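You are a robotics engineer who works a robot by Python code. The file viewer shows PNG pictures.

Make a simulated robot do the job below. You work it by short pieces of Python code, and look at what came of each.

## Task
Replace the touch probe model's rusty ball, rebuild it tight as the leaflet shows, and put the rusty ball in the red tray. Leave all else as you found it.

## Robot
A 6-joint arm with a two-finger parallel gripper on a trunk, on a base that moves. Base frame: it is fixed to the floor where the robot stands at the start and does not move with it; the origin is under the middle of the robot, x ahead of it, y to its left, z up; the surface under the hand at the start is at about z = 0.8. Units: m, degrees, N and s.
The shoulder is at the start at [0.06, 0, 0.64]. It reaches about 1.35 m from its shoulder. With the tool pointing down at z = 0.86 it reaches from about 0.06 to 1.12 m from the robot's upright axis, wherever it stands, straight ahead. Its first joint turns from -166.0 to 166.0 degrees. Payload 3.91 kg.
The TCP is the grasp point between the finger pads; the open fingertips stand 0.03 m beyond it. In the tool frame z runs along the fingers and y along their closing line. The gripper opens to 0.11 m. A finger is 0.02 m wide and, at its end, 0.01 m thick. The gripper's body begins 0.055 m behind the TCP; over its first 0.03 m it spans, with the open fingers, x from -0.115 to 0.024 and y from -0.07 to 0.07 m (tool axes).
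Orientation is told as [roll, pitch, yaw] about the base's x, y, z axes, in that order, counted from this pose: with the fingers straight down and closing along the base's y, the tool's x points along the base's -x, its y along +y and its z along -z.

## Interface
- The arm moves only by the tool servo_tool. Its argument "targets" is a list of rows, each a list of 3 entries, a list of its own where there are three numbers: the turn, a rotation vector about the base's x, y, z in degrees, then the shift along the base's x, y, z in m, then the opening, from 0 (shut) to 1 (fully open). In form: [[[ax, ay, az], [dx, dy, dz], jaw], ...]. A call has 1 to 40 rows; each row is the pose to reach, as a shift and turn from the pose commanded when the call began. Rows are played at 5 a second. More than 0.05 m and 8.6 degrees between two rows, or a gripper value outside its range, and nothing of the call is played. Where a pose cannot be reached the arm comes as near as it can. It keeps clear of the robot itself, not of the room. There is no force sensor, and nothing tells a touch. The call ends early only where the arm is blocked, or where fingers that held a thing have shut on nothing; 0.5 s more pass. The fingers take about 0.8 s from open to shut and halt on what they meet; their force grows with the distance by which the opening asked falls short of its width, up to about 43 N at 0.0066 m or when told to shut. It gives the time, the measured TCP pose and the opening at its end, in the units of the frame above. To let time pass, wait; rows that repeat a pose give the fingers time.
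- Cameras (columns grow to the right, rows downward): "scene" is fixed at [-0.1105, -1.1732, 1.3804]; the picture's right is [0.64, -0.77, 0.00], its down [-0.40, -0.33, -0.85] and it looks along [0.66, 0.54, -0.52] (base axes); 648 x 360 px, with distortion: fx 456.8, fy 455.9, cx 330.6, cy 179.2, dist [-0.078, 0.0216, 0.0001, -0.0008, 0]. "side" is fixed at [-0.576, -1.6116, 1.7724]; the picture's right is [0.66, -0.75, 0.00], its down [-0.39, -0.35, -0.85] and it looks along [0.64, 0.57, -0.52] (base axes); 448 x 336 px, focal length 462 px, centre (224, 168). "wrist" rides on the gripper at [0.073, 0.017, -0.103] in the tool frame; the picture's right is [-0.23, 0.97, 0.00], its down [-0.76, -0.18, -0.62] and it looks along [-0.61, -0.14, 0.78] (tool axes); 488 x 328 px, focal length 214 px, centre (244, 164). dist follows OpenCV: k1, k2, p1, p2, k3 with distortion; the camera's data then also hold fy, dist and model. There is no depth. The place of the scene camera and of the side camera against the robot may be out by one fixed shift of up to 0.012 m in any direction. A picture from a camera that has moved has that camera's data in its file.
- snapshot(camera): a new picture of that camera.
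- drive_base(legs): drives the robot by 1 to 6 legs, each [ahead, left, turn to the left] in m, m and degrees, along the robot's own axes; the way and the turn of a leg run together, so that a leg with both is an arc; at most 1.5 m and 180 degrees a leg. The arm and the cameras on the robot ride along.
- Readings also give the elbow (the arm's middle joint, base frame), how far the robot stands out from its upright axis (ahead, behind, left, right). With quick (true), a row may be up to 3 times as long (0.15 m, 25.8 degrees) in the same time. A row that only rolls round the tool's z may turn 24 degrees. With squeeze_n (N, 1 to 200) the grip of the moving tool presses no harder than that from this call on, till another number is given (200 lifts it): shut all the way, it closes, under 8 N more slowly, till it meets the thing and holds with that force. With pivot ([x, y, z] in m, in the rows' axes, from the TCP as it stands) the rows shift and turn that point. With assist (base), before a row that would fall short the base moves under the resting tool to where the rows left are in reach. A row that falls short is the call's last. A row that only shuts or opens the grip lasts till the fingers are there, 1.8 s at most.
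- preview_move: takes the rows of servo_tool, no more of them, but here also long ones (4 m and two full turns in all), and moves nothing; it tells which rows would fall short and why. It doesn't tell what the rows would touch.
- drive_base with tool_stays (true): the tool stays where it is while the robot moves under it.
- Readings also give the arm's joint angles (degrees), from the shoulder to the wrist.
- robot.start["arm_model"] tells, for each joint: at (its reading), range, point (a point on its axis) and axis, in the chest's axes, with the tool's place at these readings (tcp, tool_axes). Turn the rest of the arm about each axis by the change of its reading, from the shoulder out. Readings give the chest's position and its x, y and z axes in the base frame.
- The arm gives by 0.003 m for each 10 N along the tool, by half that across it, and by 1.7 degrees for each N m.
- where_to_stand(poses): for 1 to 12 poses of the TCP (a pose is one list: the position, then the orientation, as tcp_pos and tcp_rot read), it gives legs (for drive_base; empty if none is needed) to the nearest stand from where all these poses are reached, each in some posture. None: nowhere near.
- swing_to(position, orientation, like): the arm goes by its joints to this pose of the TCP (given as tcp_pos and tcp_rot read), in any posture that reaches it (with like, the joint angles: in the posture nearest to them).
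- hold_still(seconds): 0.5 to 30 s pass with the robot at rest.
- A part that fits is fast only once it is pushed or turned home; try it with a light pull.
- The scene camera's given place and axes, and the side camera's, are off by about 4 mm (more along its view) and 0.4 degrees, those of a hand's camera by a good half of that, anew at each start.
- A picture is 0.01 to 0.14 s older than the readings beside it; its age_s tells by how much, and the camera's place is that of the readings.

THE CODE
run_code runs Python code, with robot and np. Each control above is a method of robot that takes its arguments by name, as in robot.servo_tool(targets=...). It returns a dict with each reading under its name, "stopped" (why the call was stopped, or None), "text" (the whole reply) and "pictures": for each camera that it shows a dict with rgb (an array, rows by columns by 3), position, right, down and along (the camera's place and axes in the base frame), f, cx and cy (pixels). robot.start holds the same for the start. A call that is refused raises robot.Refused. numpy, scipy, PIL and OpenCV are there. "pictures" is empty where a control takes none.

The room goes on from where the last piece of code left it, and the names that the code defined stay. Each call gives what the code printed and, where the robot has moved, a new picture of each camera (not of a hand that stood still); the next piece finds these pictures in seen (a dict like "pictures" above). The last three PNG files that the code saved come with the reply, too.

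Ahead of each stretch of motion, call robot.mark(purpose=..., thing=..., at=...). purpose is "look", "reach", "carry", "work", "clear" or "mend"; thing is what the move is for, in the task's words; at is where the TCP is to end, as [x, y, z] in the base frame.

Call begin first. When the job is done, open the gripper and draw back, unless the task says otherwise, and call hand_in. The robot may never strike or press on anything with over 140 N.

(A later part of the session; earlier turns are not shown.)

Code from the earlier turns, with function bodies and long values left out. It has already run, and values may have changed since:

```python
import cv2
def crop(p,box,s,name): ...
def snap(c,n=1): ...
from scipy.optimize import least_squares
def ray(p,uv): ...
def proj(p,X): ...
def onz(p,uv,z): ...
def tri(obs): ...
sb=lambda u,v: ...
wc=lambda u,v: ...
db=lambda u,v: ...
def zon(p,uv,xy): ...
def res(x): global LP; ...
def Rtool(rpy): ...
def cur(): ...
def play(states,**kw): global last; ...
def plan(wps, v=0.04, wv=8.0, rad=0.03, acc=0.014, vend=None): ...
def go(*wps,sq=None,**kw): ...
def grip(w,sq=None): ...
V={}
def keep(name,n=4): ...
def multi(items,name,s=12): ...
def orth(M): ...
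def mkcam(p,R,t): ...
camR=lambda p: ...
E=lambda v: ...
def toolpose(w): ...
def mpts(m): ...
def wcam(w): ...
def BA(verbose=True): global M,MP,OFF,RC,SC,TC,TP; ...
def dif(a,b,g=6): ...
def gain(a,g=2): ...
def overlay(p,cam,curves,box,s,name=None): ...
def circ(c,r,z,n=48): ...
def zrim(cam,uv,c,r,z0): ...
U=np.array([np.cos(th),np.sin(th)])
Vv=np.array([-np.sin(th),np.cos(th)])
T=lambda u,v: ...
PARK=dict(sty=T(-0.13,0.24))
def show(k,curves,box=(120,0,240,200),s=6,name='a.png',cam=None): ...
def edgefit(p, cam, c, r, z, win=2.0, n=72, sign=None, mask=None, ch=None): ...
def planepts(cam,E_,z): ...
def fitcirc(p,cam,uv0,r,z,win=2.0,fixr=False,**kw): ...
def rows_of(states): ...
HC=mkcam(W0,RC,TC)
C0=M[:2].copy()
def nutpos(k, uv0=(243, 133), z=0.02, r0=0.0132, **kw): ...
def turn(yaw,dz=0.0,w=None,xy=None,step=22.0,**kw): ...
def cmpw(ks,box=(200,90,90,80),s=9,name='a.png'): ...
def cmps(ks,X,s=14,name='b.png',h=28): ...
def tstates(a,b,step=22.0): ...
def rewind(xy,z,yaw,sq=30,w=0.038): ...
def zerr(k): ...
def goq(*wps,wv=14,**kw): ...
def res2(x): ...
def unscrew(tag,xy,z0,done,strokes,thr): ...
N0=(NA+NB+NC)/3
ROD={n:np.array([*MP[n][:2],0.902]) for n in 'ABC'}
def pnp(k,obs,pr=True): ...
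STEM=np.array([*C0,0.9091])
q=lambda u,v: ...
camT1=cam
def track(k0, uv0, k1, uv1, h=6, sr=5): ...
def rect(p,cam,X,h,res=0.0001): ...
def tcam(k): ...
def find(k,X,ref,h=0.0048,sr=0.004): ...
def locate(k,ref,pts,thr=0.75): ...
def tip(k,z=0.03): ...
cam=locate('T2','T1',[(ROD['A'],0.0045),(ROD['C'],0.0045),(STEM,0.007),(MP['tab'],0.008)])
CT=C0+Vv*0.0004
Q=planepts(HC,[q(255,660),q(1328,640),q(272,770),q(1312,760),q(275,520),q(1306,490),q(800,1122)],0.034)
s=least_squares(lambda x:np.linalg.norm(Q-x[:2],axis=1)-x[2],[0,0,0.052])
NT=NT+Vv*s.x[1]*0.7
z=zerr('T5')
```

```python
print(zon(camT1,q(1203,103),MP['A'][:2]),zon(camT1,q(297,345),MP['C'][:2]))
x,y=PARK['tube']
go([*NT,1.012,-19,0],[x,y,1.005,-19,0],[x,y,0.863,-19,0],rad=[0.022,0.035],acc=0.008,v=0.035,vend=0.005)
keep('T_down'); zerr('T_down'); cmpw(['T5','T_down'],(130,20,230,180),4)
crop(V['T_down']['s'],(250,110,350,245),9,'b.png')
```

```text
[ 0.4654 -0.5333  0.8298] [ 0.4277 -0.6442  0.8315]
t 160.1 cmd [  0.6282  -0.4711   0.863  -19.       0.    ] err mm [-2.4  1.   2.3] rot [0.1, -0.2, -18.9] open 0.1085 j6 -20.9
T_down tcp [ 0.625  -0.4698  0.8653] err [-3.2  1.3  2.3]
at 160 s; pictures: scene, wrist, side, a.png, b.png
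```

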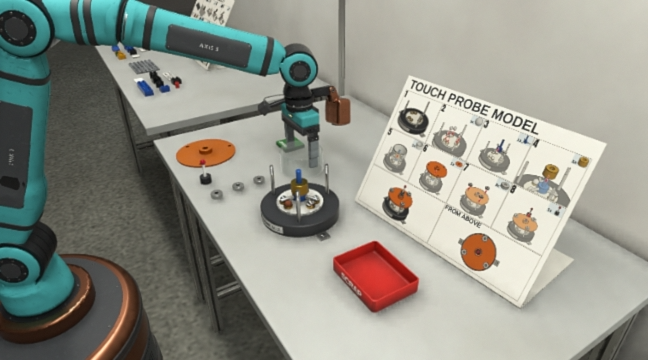

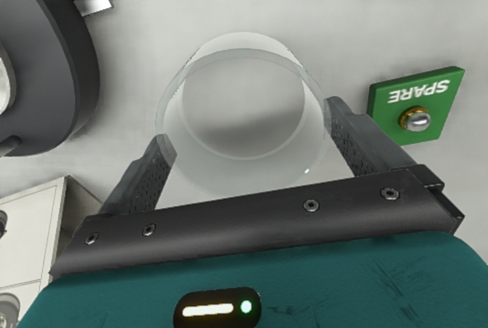

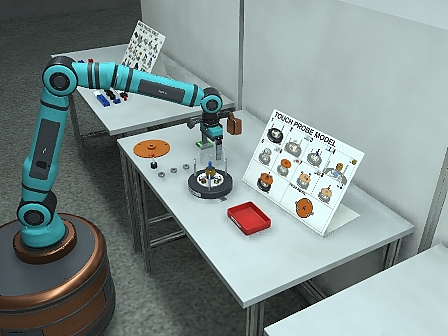

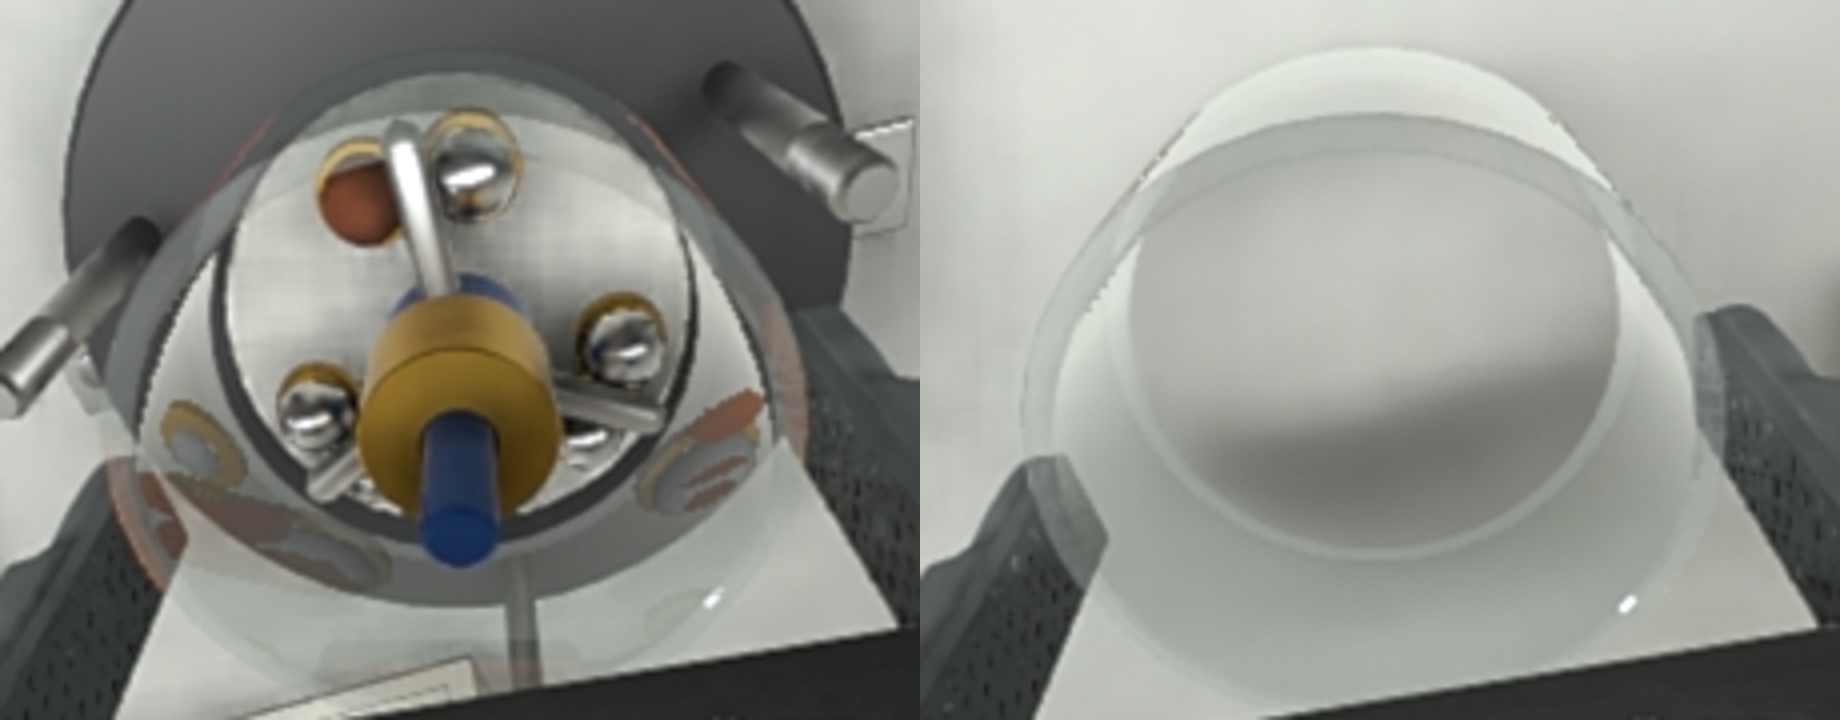

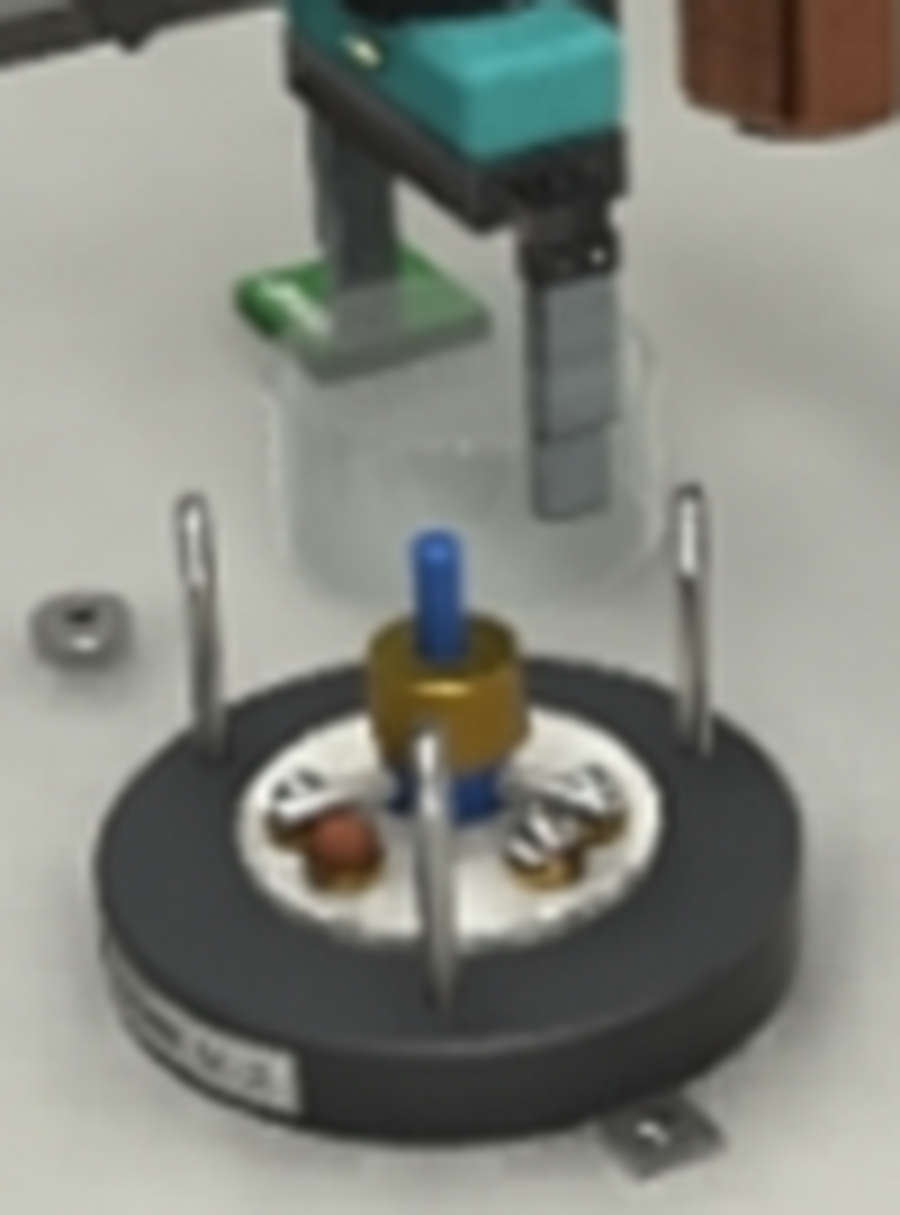

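```python
go([x,y,0.8607,-19,0],v=0.003)
keep('T_down2'); zerr('T_down2')
robot.mark(purpose='clear',thing='clear tube',at=[x,y,0.95])
grip(0.11); keep('T_rel')
go([x,y,0.89,-19,0.11],v=0.008,acc=0.004); keep('T_rel2'); zerr('T_rel2'); cmpw(['T_down2','T_rel','T_rel2'],(140,10,210,180),3,'b.png')
cmps(['T_down2','T_rel2'],[x,y,0.84],10,'c.png',h=40)
```

```text
t 160.6 cmd [  0.6282  -0.4711   0.8607 -19.       0.    ] err mm [-2.4  1.9  2.2] rot [0.1, -0.2, -18.9] open 0.1085 j6 -20.9
T_down2 tcp [ 0.626  -0.4695  0.863 ] err [-2.2  1.6  2.3]
t 161.2 cmd [  0.6282  -0.4711   0.8607 -19.       0.11  ] err mm [-2.1  0.5  2.4] rot [0.1, -0.1, -18.9] open 0.1101 j6 -20.9
t 162.7 cmd [  0.6282  -0.4711   0.89   -19.       0.11  ] err mm [-2.3  1.6  0.7] rot [0.1, -0.1, -18.9] open 0.1101 j6 -20.9
T_rel2 tcp [ 0.6262 -0.4694  0.8912] err [-2.   1.7  1.2]
at 163 s; pictures: scene, wrist, side, b.png, c.png
```

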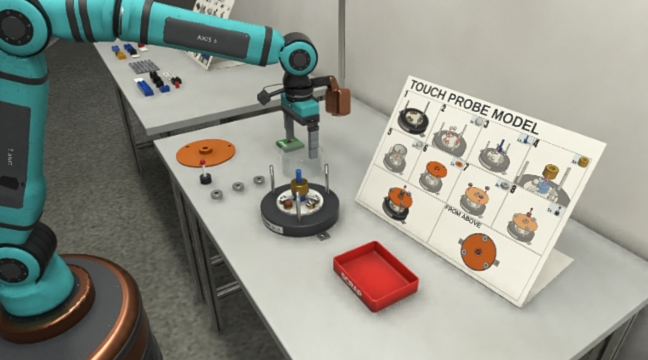

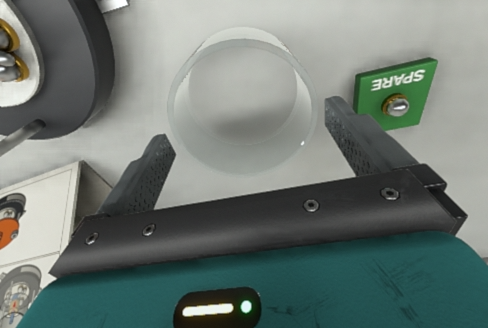

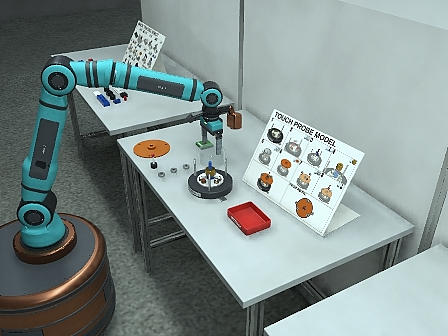

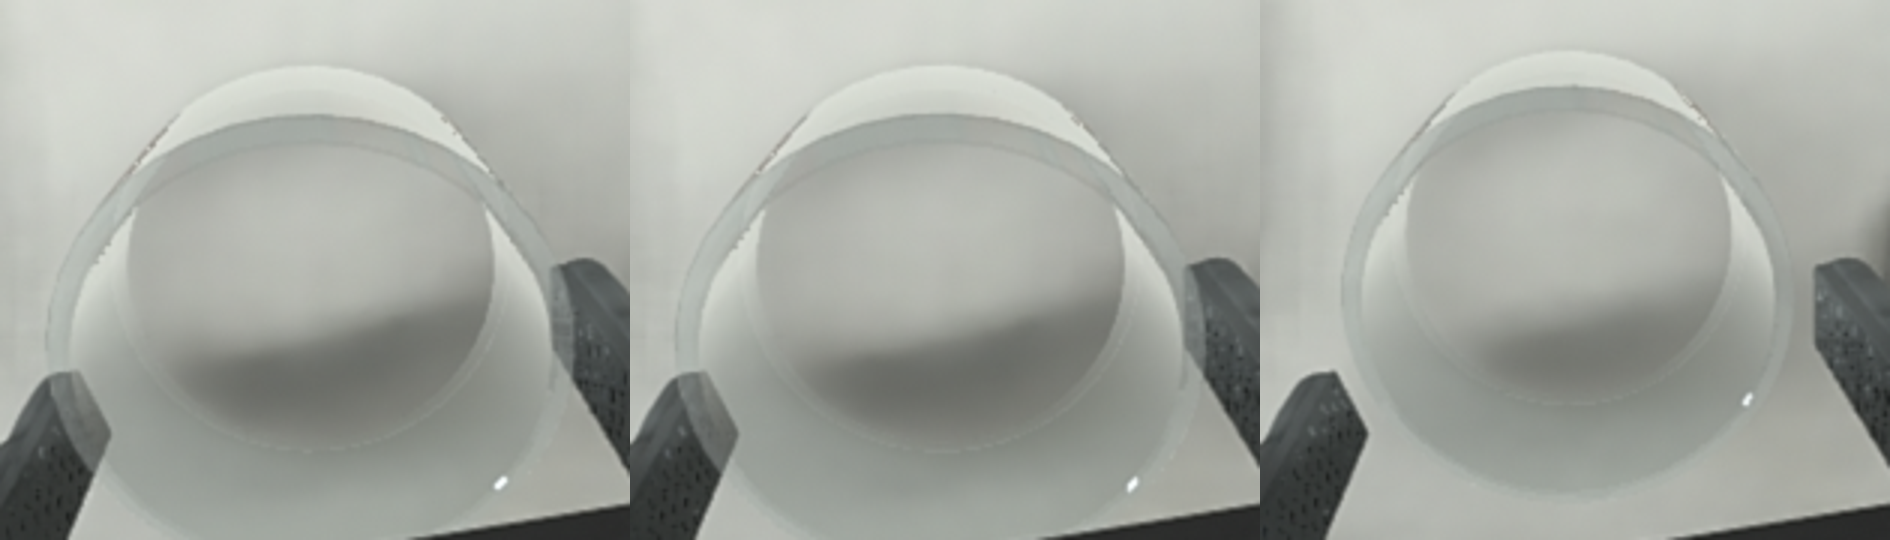

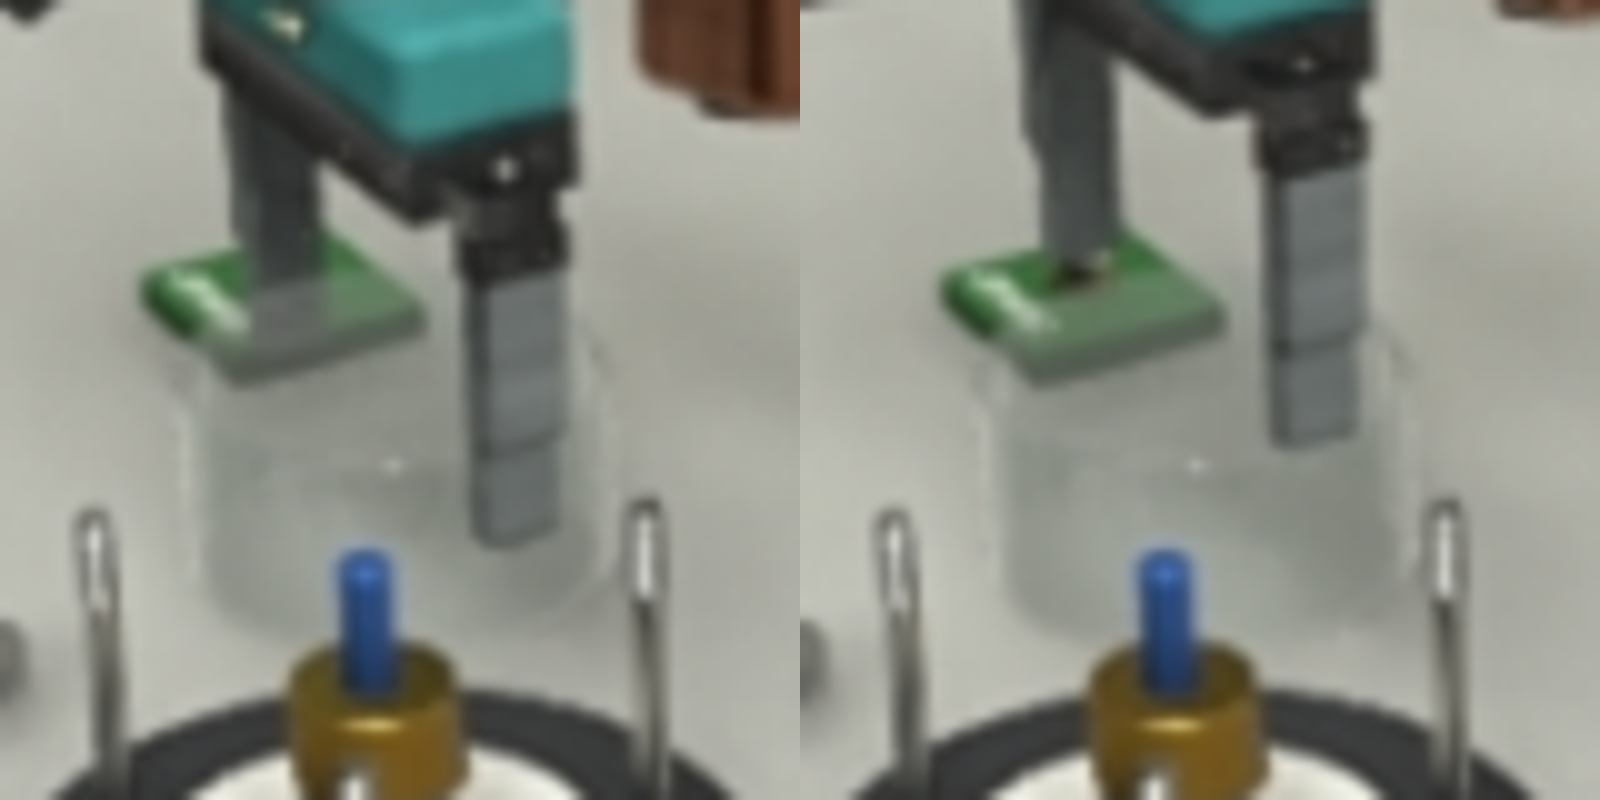

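```python
robot.mark(purpose='reach',thing='carrier with its brass weight',at=[*C0,0.916])
NK=NT.copy()
go([x,y,0.975,-19,0.10],[*NK,0.975,-19,0.036],[*NK,0.9145,-19,0.032],rad=[0.04,0.025],vend=0.007)
keep('K1'); zerr('K1')
cam=locate('K1','T2',[(ROD['A'],0.0045),(ROD['C'],0.0045),(STEM,0.007)])
overlay(V['K1']['w'],cam,[circ(C0,0.006,0.909),circ(C0,0.018,0.881)]+[circ(MP[n],0.003,0.902,16) for n in 'ABC'],(120,20,240,180),7,'a.png');
```

```text
t 165.9 cmd [  0.4807  -0.6018   0.9145 -19.       0.032 ] err mm [-4.2  1.4  1.8] rot [-0.1, 0.0, -19.0] open 0.0679 j6 -36.3
K1 tcp [ 0.4772 -0.601   0.9164] err [-3.5  0.8  1.9]
[342.7  64.8] 0.91 | [135.6 114. ] 0.99 | [246. 148.] 0.71 | 
K1 tcp [ 0.4775 -0.6004  0.9166] tip [ 0.4774 -0.6005  0.8866] tip-cmd [-3.2  1.3  2.1] rpy [ -0.16   0.03 -18.9 ] res [ 0.01 -0.06  0.02  0.07]
at 168 s; pictures: scene, wrist, side, a.png
```

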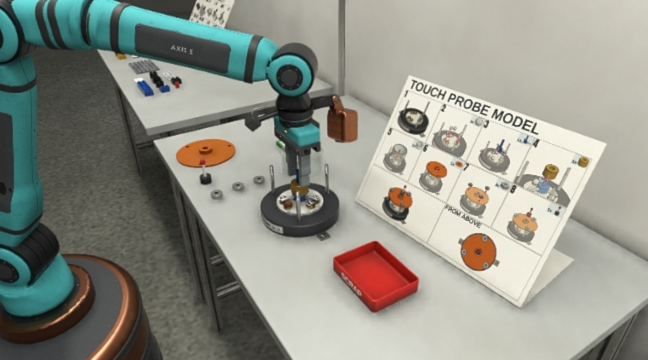

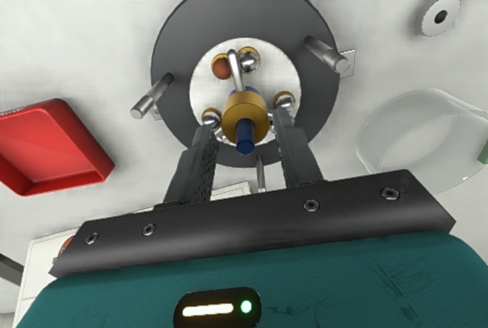

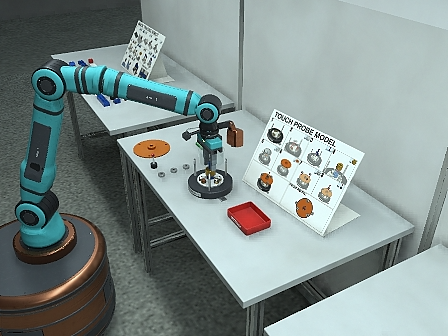

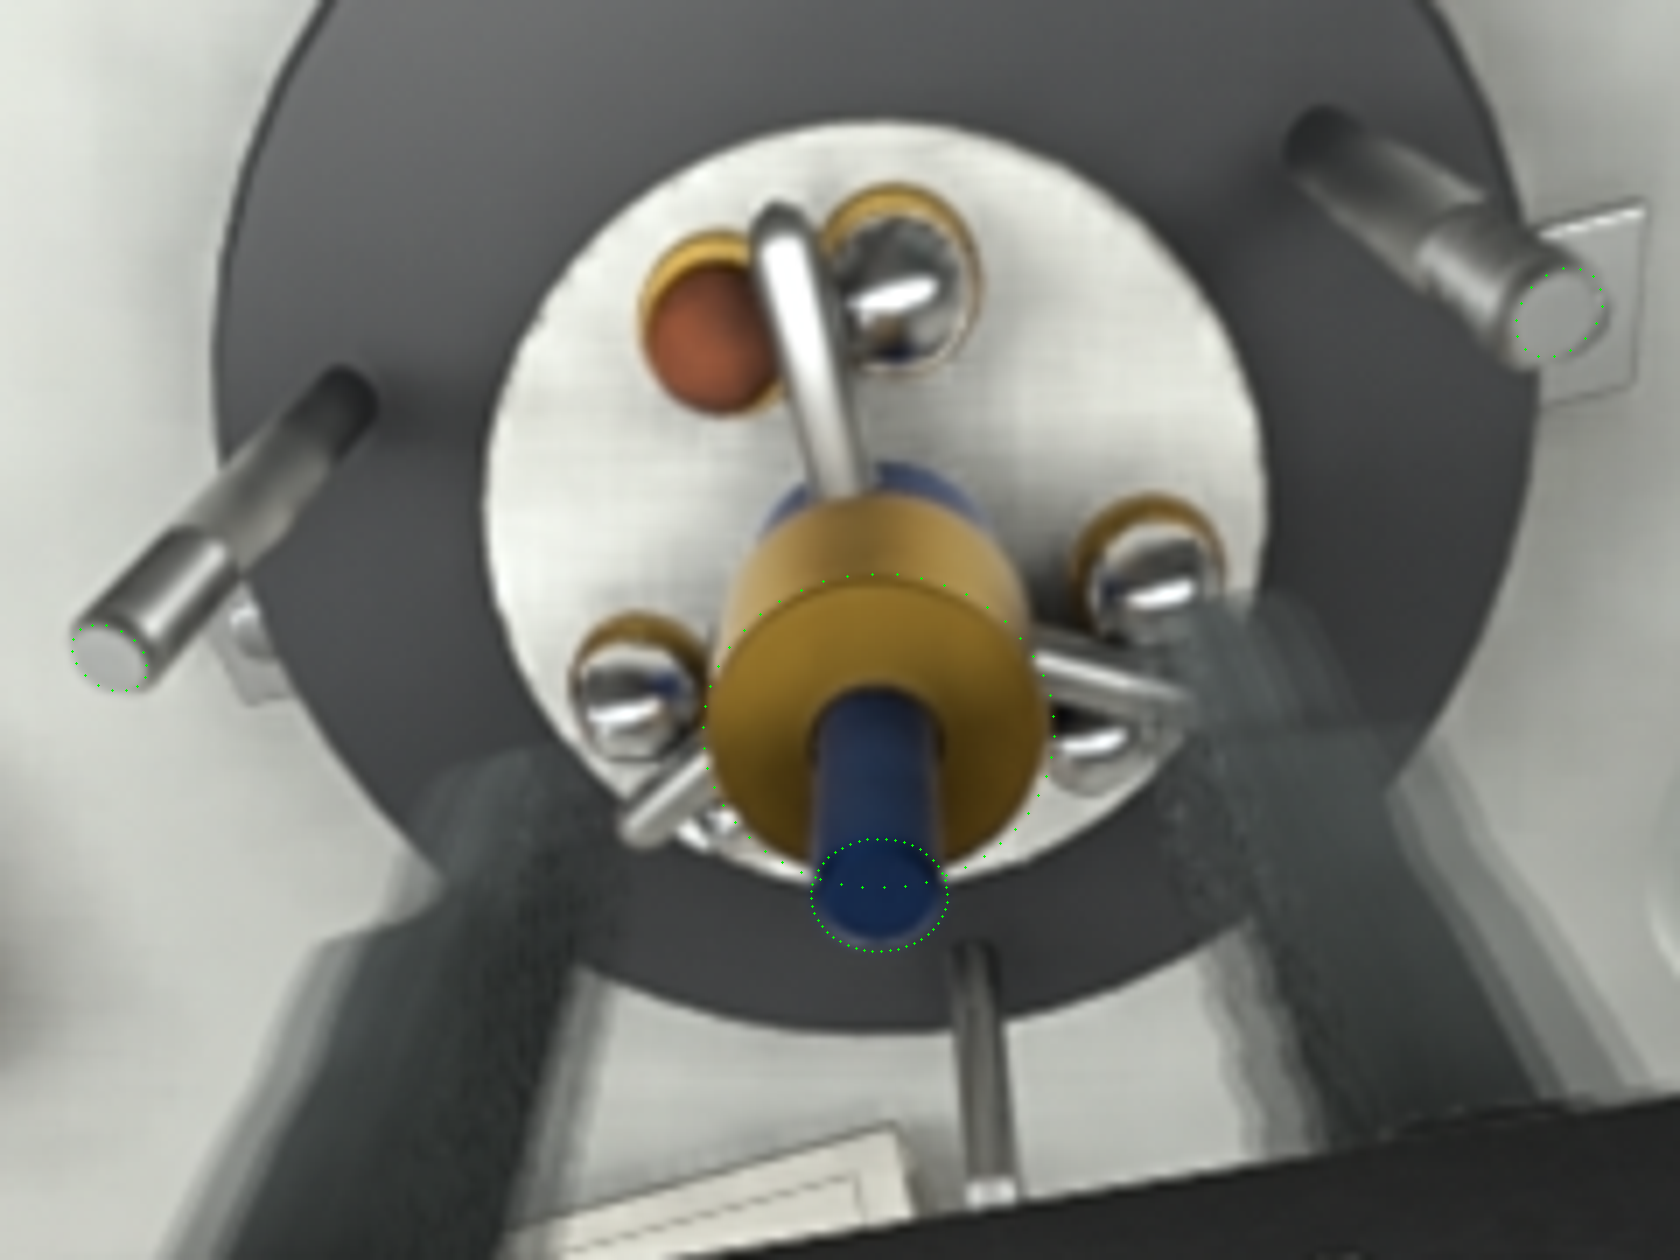

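```python
NK=NK+[0.0010,0.0008]
play([[*NK,0.9145,-19,0.024],[*NK,0.9145,-19,0.018],[*NK,0.9145,-19,0]],squeeze_n=25)
keep('K2'); zerr('K2')
assert 0.008<last['opening']<0.014
PARK['car']=T(0.0,0.255)
robot.mark(purpose='carry',thing='carrier with its brass weight',at=[*PARK['car'],0.876])
go([*NK,0.930,-19,0],v=0.008,acc=0.004)
keep('K3'); zerr('K3'); cmpw(['K2','K3'],(170,20,150,160),5); cmps(['K2','K3'],[*C0,0.86],10,h=40)
```

```text
t 169.4 cmd [  0.4817  -0.601    0.9145 -19.       0.    ] err mm [-2.7  1.2  2.3] rot [-0.2, 0.0, -19.0] open 0.0111 j6 -36.1
K2 tcp [ 0.479  -0.6003  0.9162] err [-2.6  0.7  1.7]
t 171.0 cmd [  0.4817  -0.601    0.93   -19.       0.    ] err mm [-2.6  0.3  1.4] rot [0.0, 0.0, -18.9] open 0.0111 j6 -36.2
K3 tcp [ 0.4787 -0.6003  0.9311] err [-3.   0.7  1.1]
at 171 s; pictures: scene, wrist, side, a.png, b.png
```

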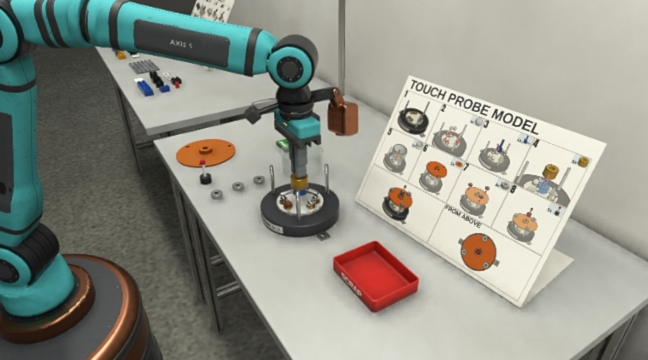

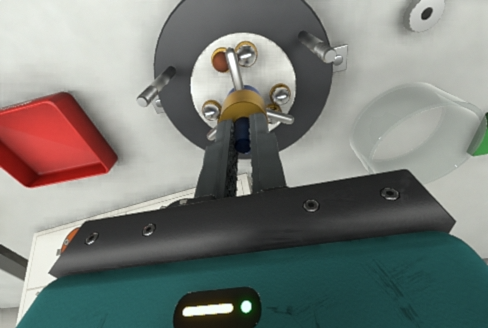

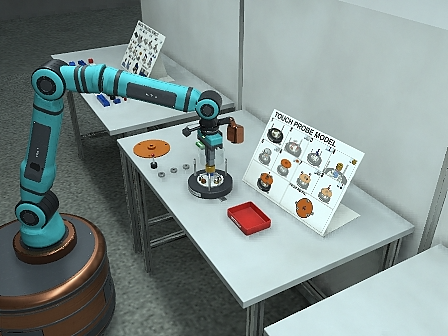

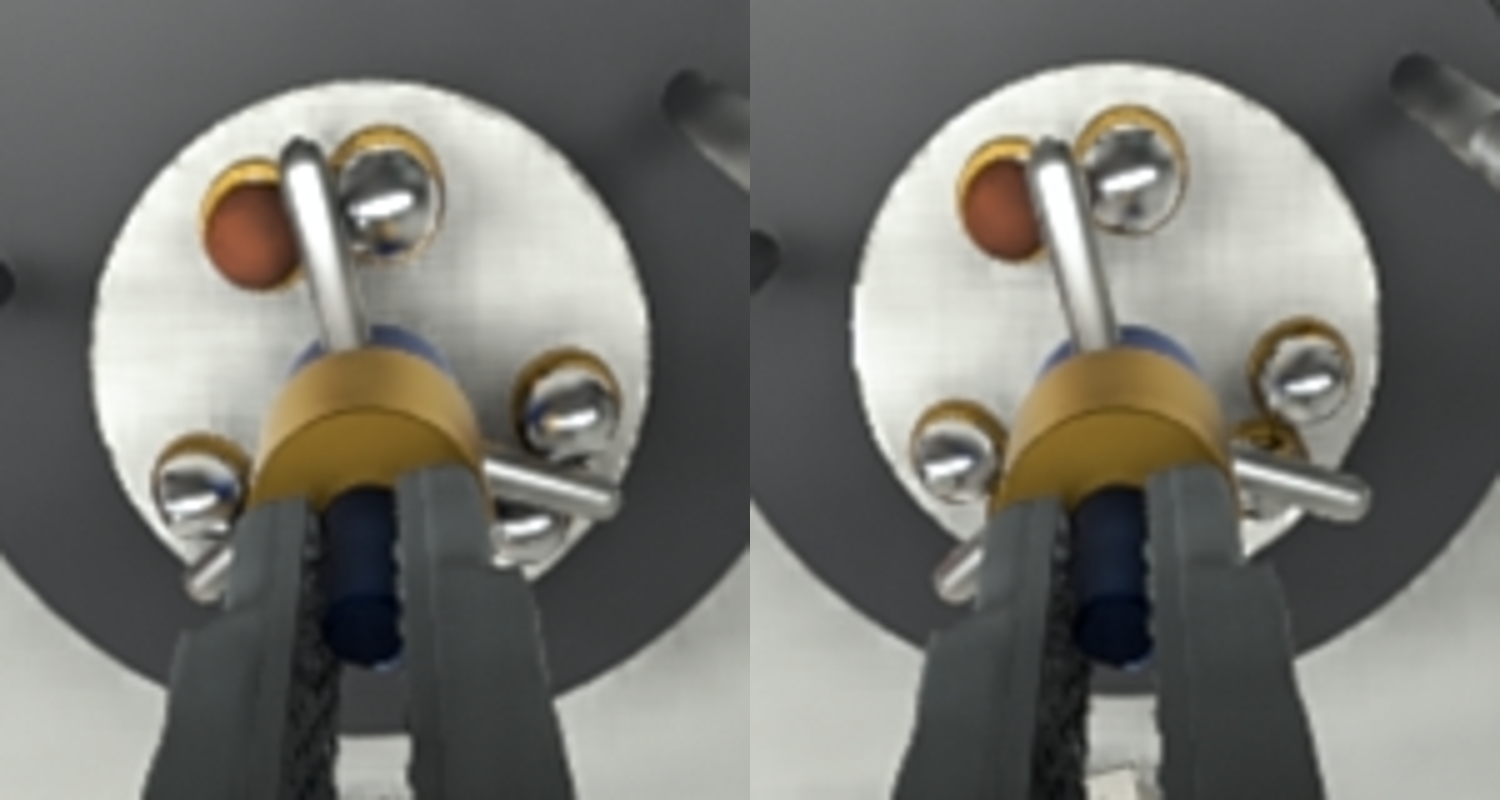

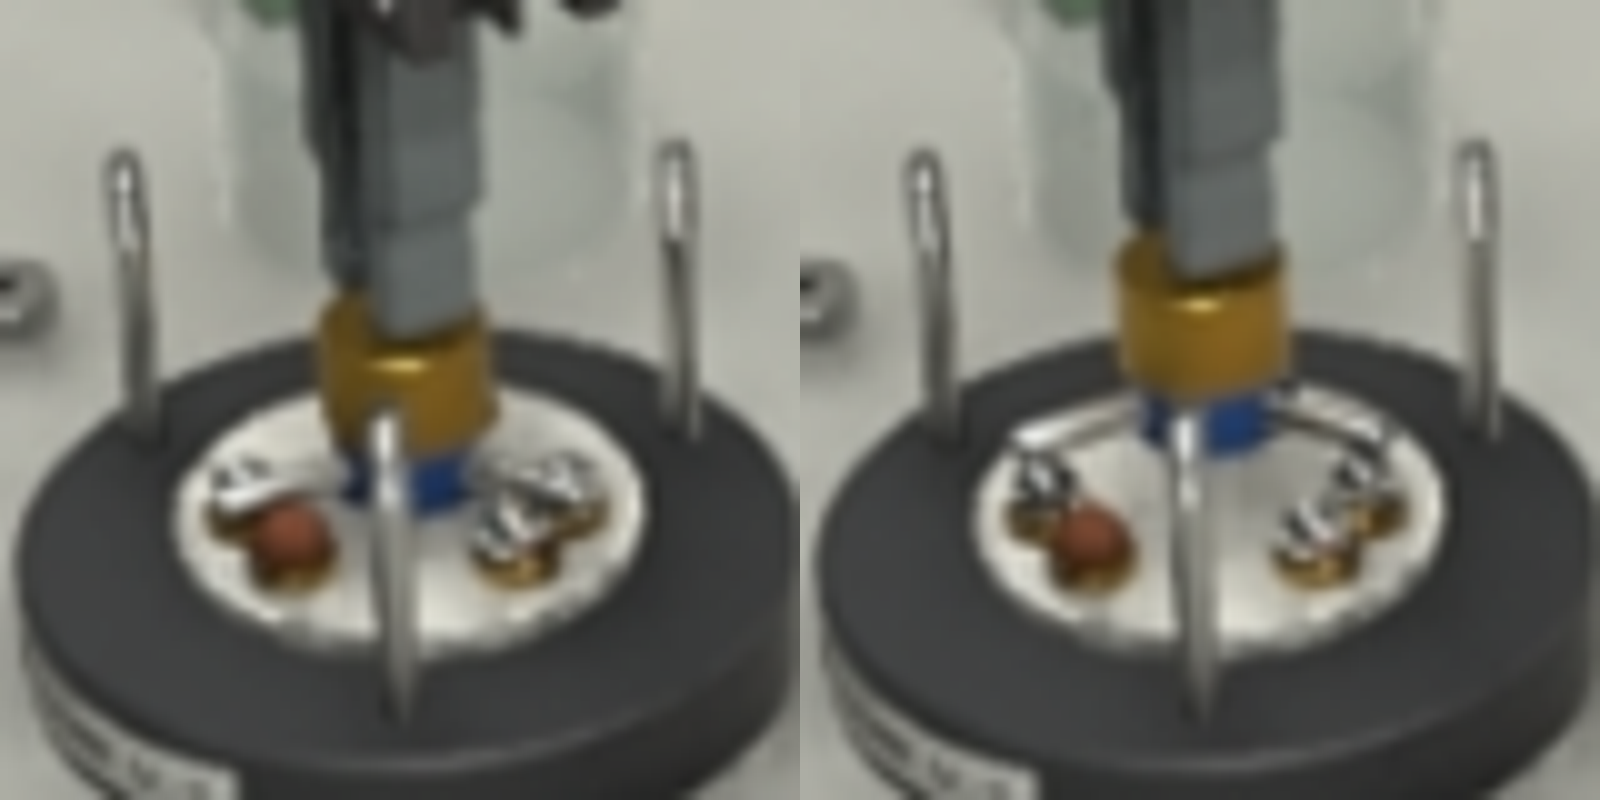

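```python
u=proj(SC,[*C0,0.86])[0].astype(int)-40
cam=locate('K2','K1',[(ROD['A'],0.0045),(ROD['C'],0.0045)])
for r_ in (0.013,0.014,0.015): print(r_,zrim(SC,u+np.array([41.0,51.9]),C0,r_,0.84),zrim(cam,(170+385/5,20+325/5),C0,r_,0.84))
def f(x): return [np.linalg.norm(onz(SC,u+np.array([41.0,51.9]),x[0])[:2]-C0)-x[1],np.linalg.norm(onz(cam,(170+385/5,20+325/5),x[0])[:2]-C0)-x[1]]
zb,rh=least_squares(f,[0.84,0.014],gtol=1e-14).x; print(zb,rh)
x,y=PARK['car']; ZK=0.9145-(zb-0.8)-0.0005; print(ZK)
go([*NK,1.003,-19,0],[x,y,0.995,-19,0],[x,y,ZK+0.001,-19,0],rad=[0.025,0.04],acc=0.009,v=0.035,vend=0.004)
keep('K_down'); zerr('K_down'); cmpw(['K3','K_down'],(170,20,150,160),5); cmps(['K_down'],[x,y,0.83],14,h=30)
crop(V['K_down']['s'],(255,150,345,245),12,'c.png')
```

```text
[341.4  63.3] 0.94 | [133.8 112.6] 0.99 | 
K2 tcp [ 0.4786 -0.6001  0.9166] tip [ 0.4785 -0.6002  0.8866] tip-cmd [-3.1  0.8  2.1] rpy [ -0.22   0.13 -18.89] res [-0.   -0.11 -0.    0.12]
0.013 0.8400758868674733 0.8338258037759199
0.014 0.8407520986089752 0.8368995609078468
0.015 0.841428310350477 0.8399664456597953
0.8418425916066018 0.015612660146469016
0.8721574083933983
t 175.4 cmd [  0.561   -0.3584   0.8732 -19.       0.    ] err mm [-2.5  1.4  3.2] rot [-0.2, 0.0, -18.9] open 0.0111 j6 -16.6
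K_down tcp [ 0.5583 -0.3566  0.8756] err [-2.6  1.8  2.4]
at 175 s; pictures: scene, wrist, side, a.png, b.png, c.png
```

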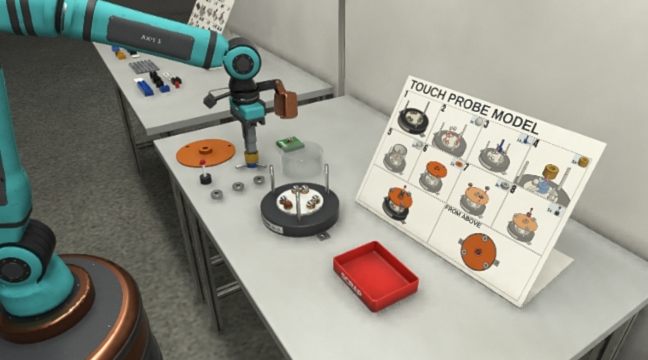

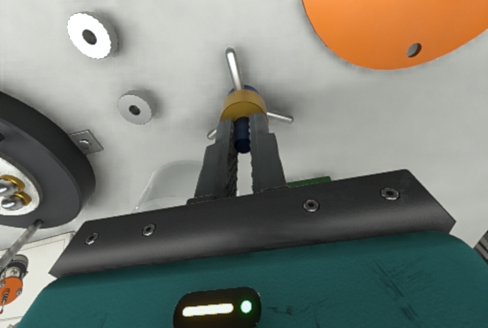

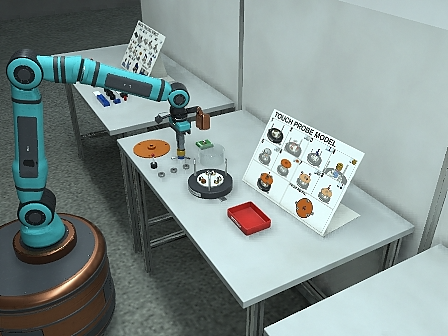

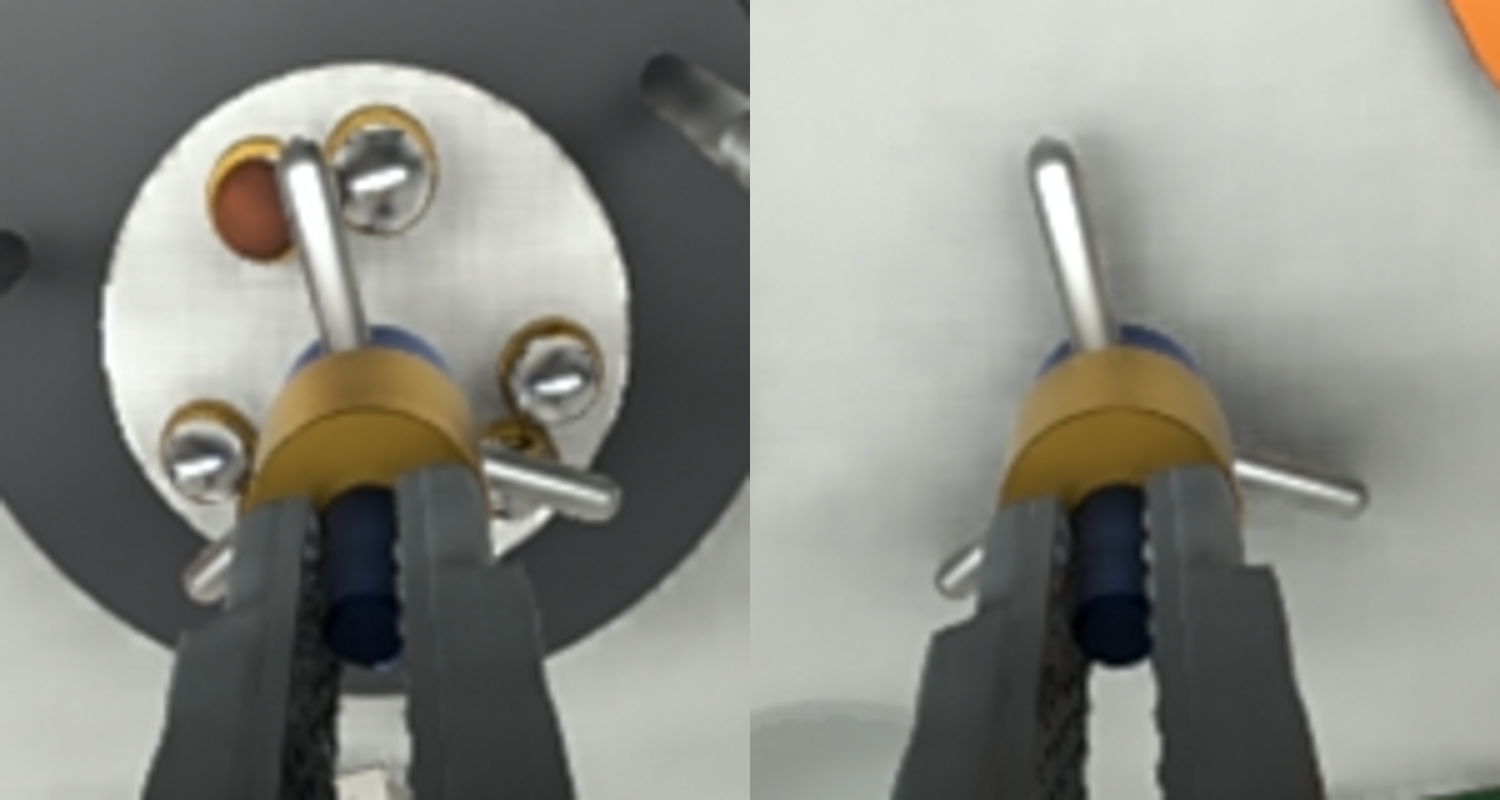

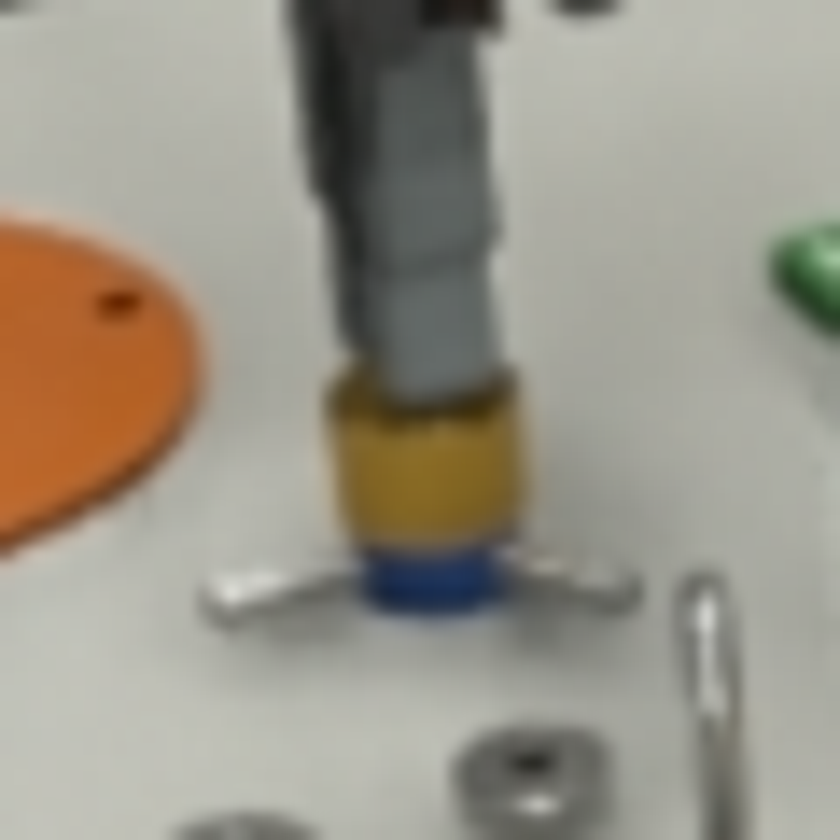

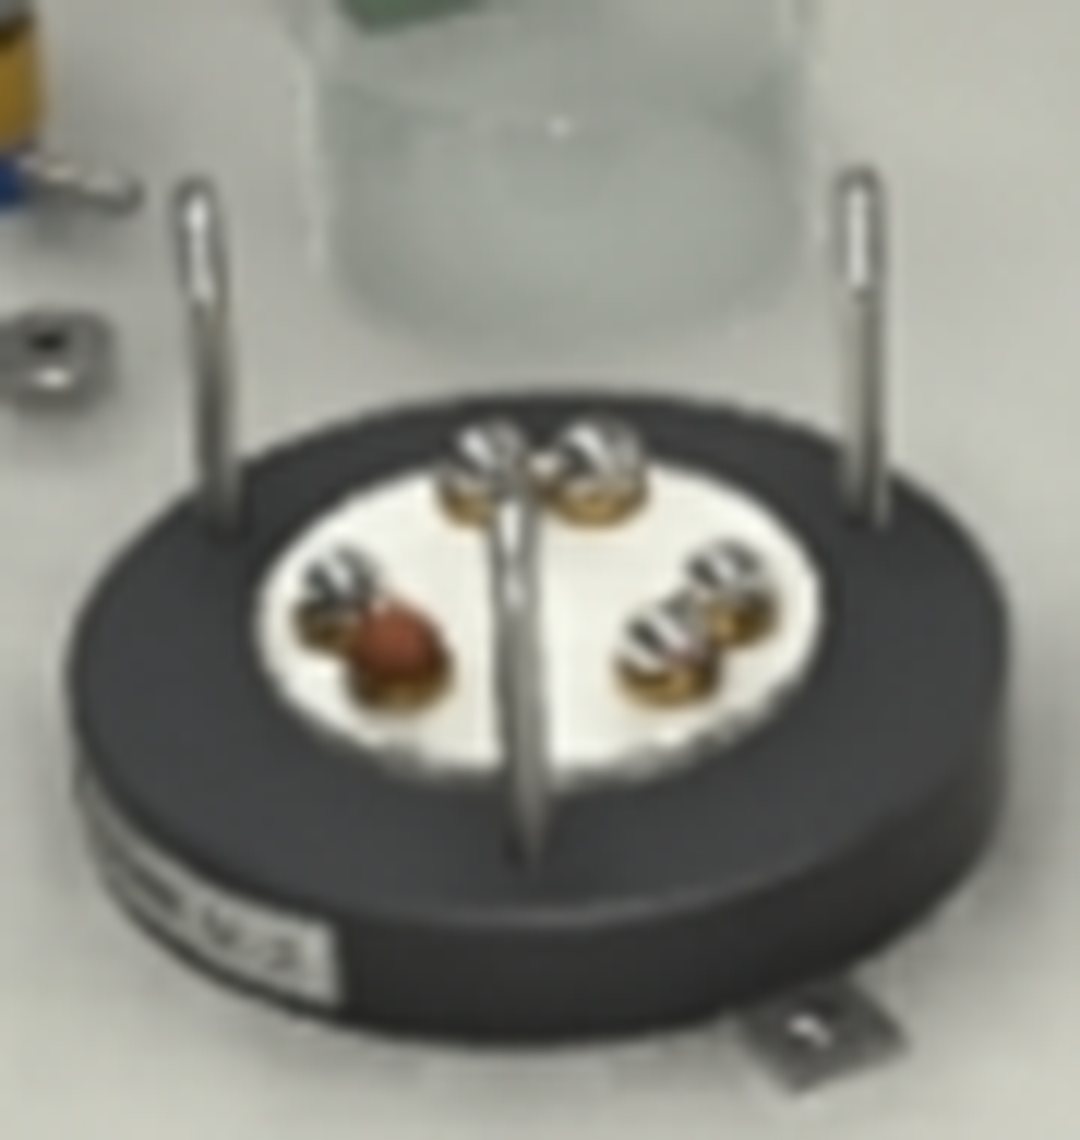

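```python
go([x,y,0.872,-19,0],v=0.002)
keep('K_down2'); zerr('K_down2')
robot.mark(purpose='clear',thing='carrier with its brass weight',at=[x,y,0.94])
grip(0.03); keep('K_rel'); cmpw(['K_down2','K_rel'],(170,20,150,160),5,'b.png')
BALL=np.array([*T(-0.0331,-0.0103),0.8447]); NBL=BALL[:2]+[0.0022,-0.0014]
robot.mark(purpose='reach',thing='rusty ball',at=[*BALL[:2],0.872])
go([x,y,0.92,-19,0.03],[x-0.005,y-0.01,0.975,-5,0.03],[*NBL,0.965,71,0.03],[*NBL,0.89,71,0.03],rad=[0.02,0.03,0.022],vend=0.007)
keep('R1'); zerr('R1'); show('R1',[circ(BALL,0.008,BALL[2])],(120,20,240,180),7)
multi([(V['T_down']['w'],(390,95,50,45)),(V['K_down']['w'],(0,168,45,50)),(V['B1']['w'],(2,140,40,35))],'c.png',13)
```

```text
t 176.3 cmd [  0.561   -0.3584   0.872  -19.       0.    ] err mm [-2.6  1.4  4.3] rot [-0.2, 0.1, -18.9] open 0.0111 j6 -16.6
K_down2 tcp [ 0.5582 -0.3566  0.8756] err [-2.8  1.7  3.6]
t 176.8 cmd [  0.561   -0.3584   0.872  -19.       0.03  ] err mm [-1.7  1.7  1.3] rot [-0.2, 0.2, -18.9] open 0.0303 j6 -16.6
t 181.1 cmd [ 0.4462 -0.6002  0.89   71.      0.03  ] err mm [-1.8  0.5  3.1] rot [0.2, 0.0, 71.1] open 0.0303 j6 -128.5
R1 tcp [ 0.4446 -0.5997  0.893 ] err [-1.6  0.5  3. ]
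at 181 s; pictures: scene, wrist, side, b.png, a.png, c.png
```

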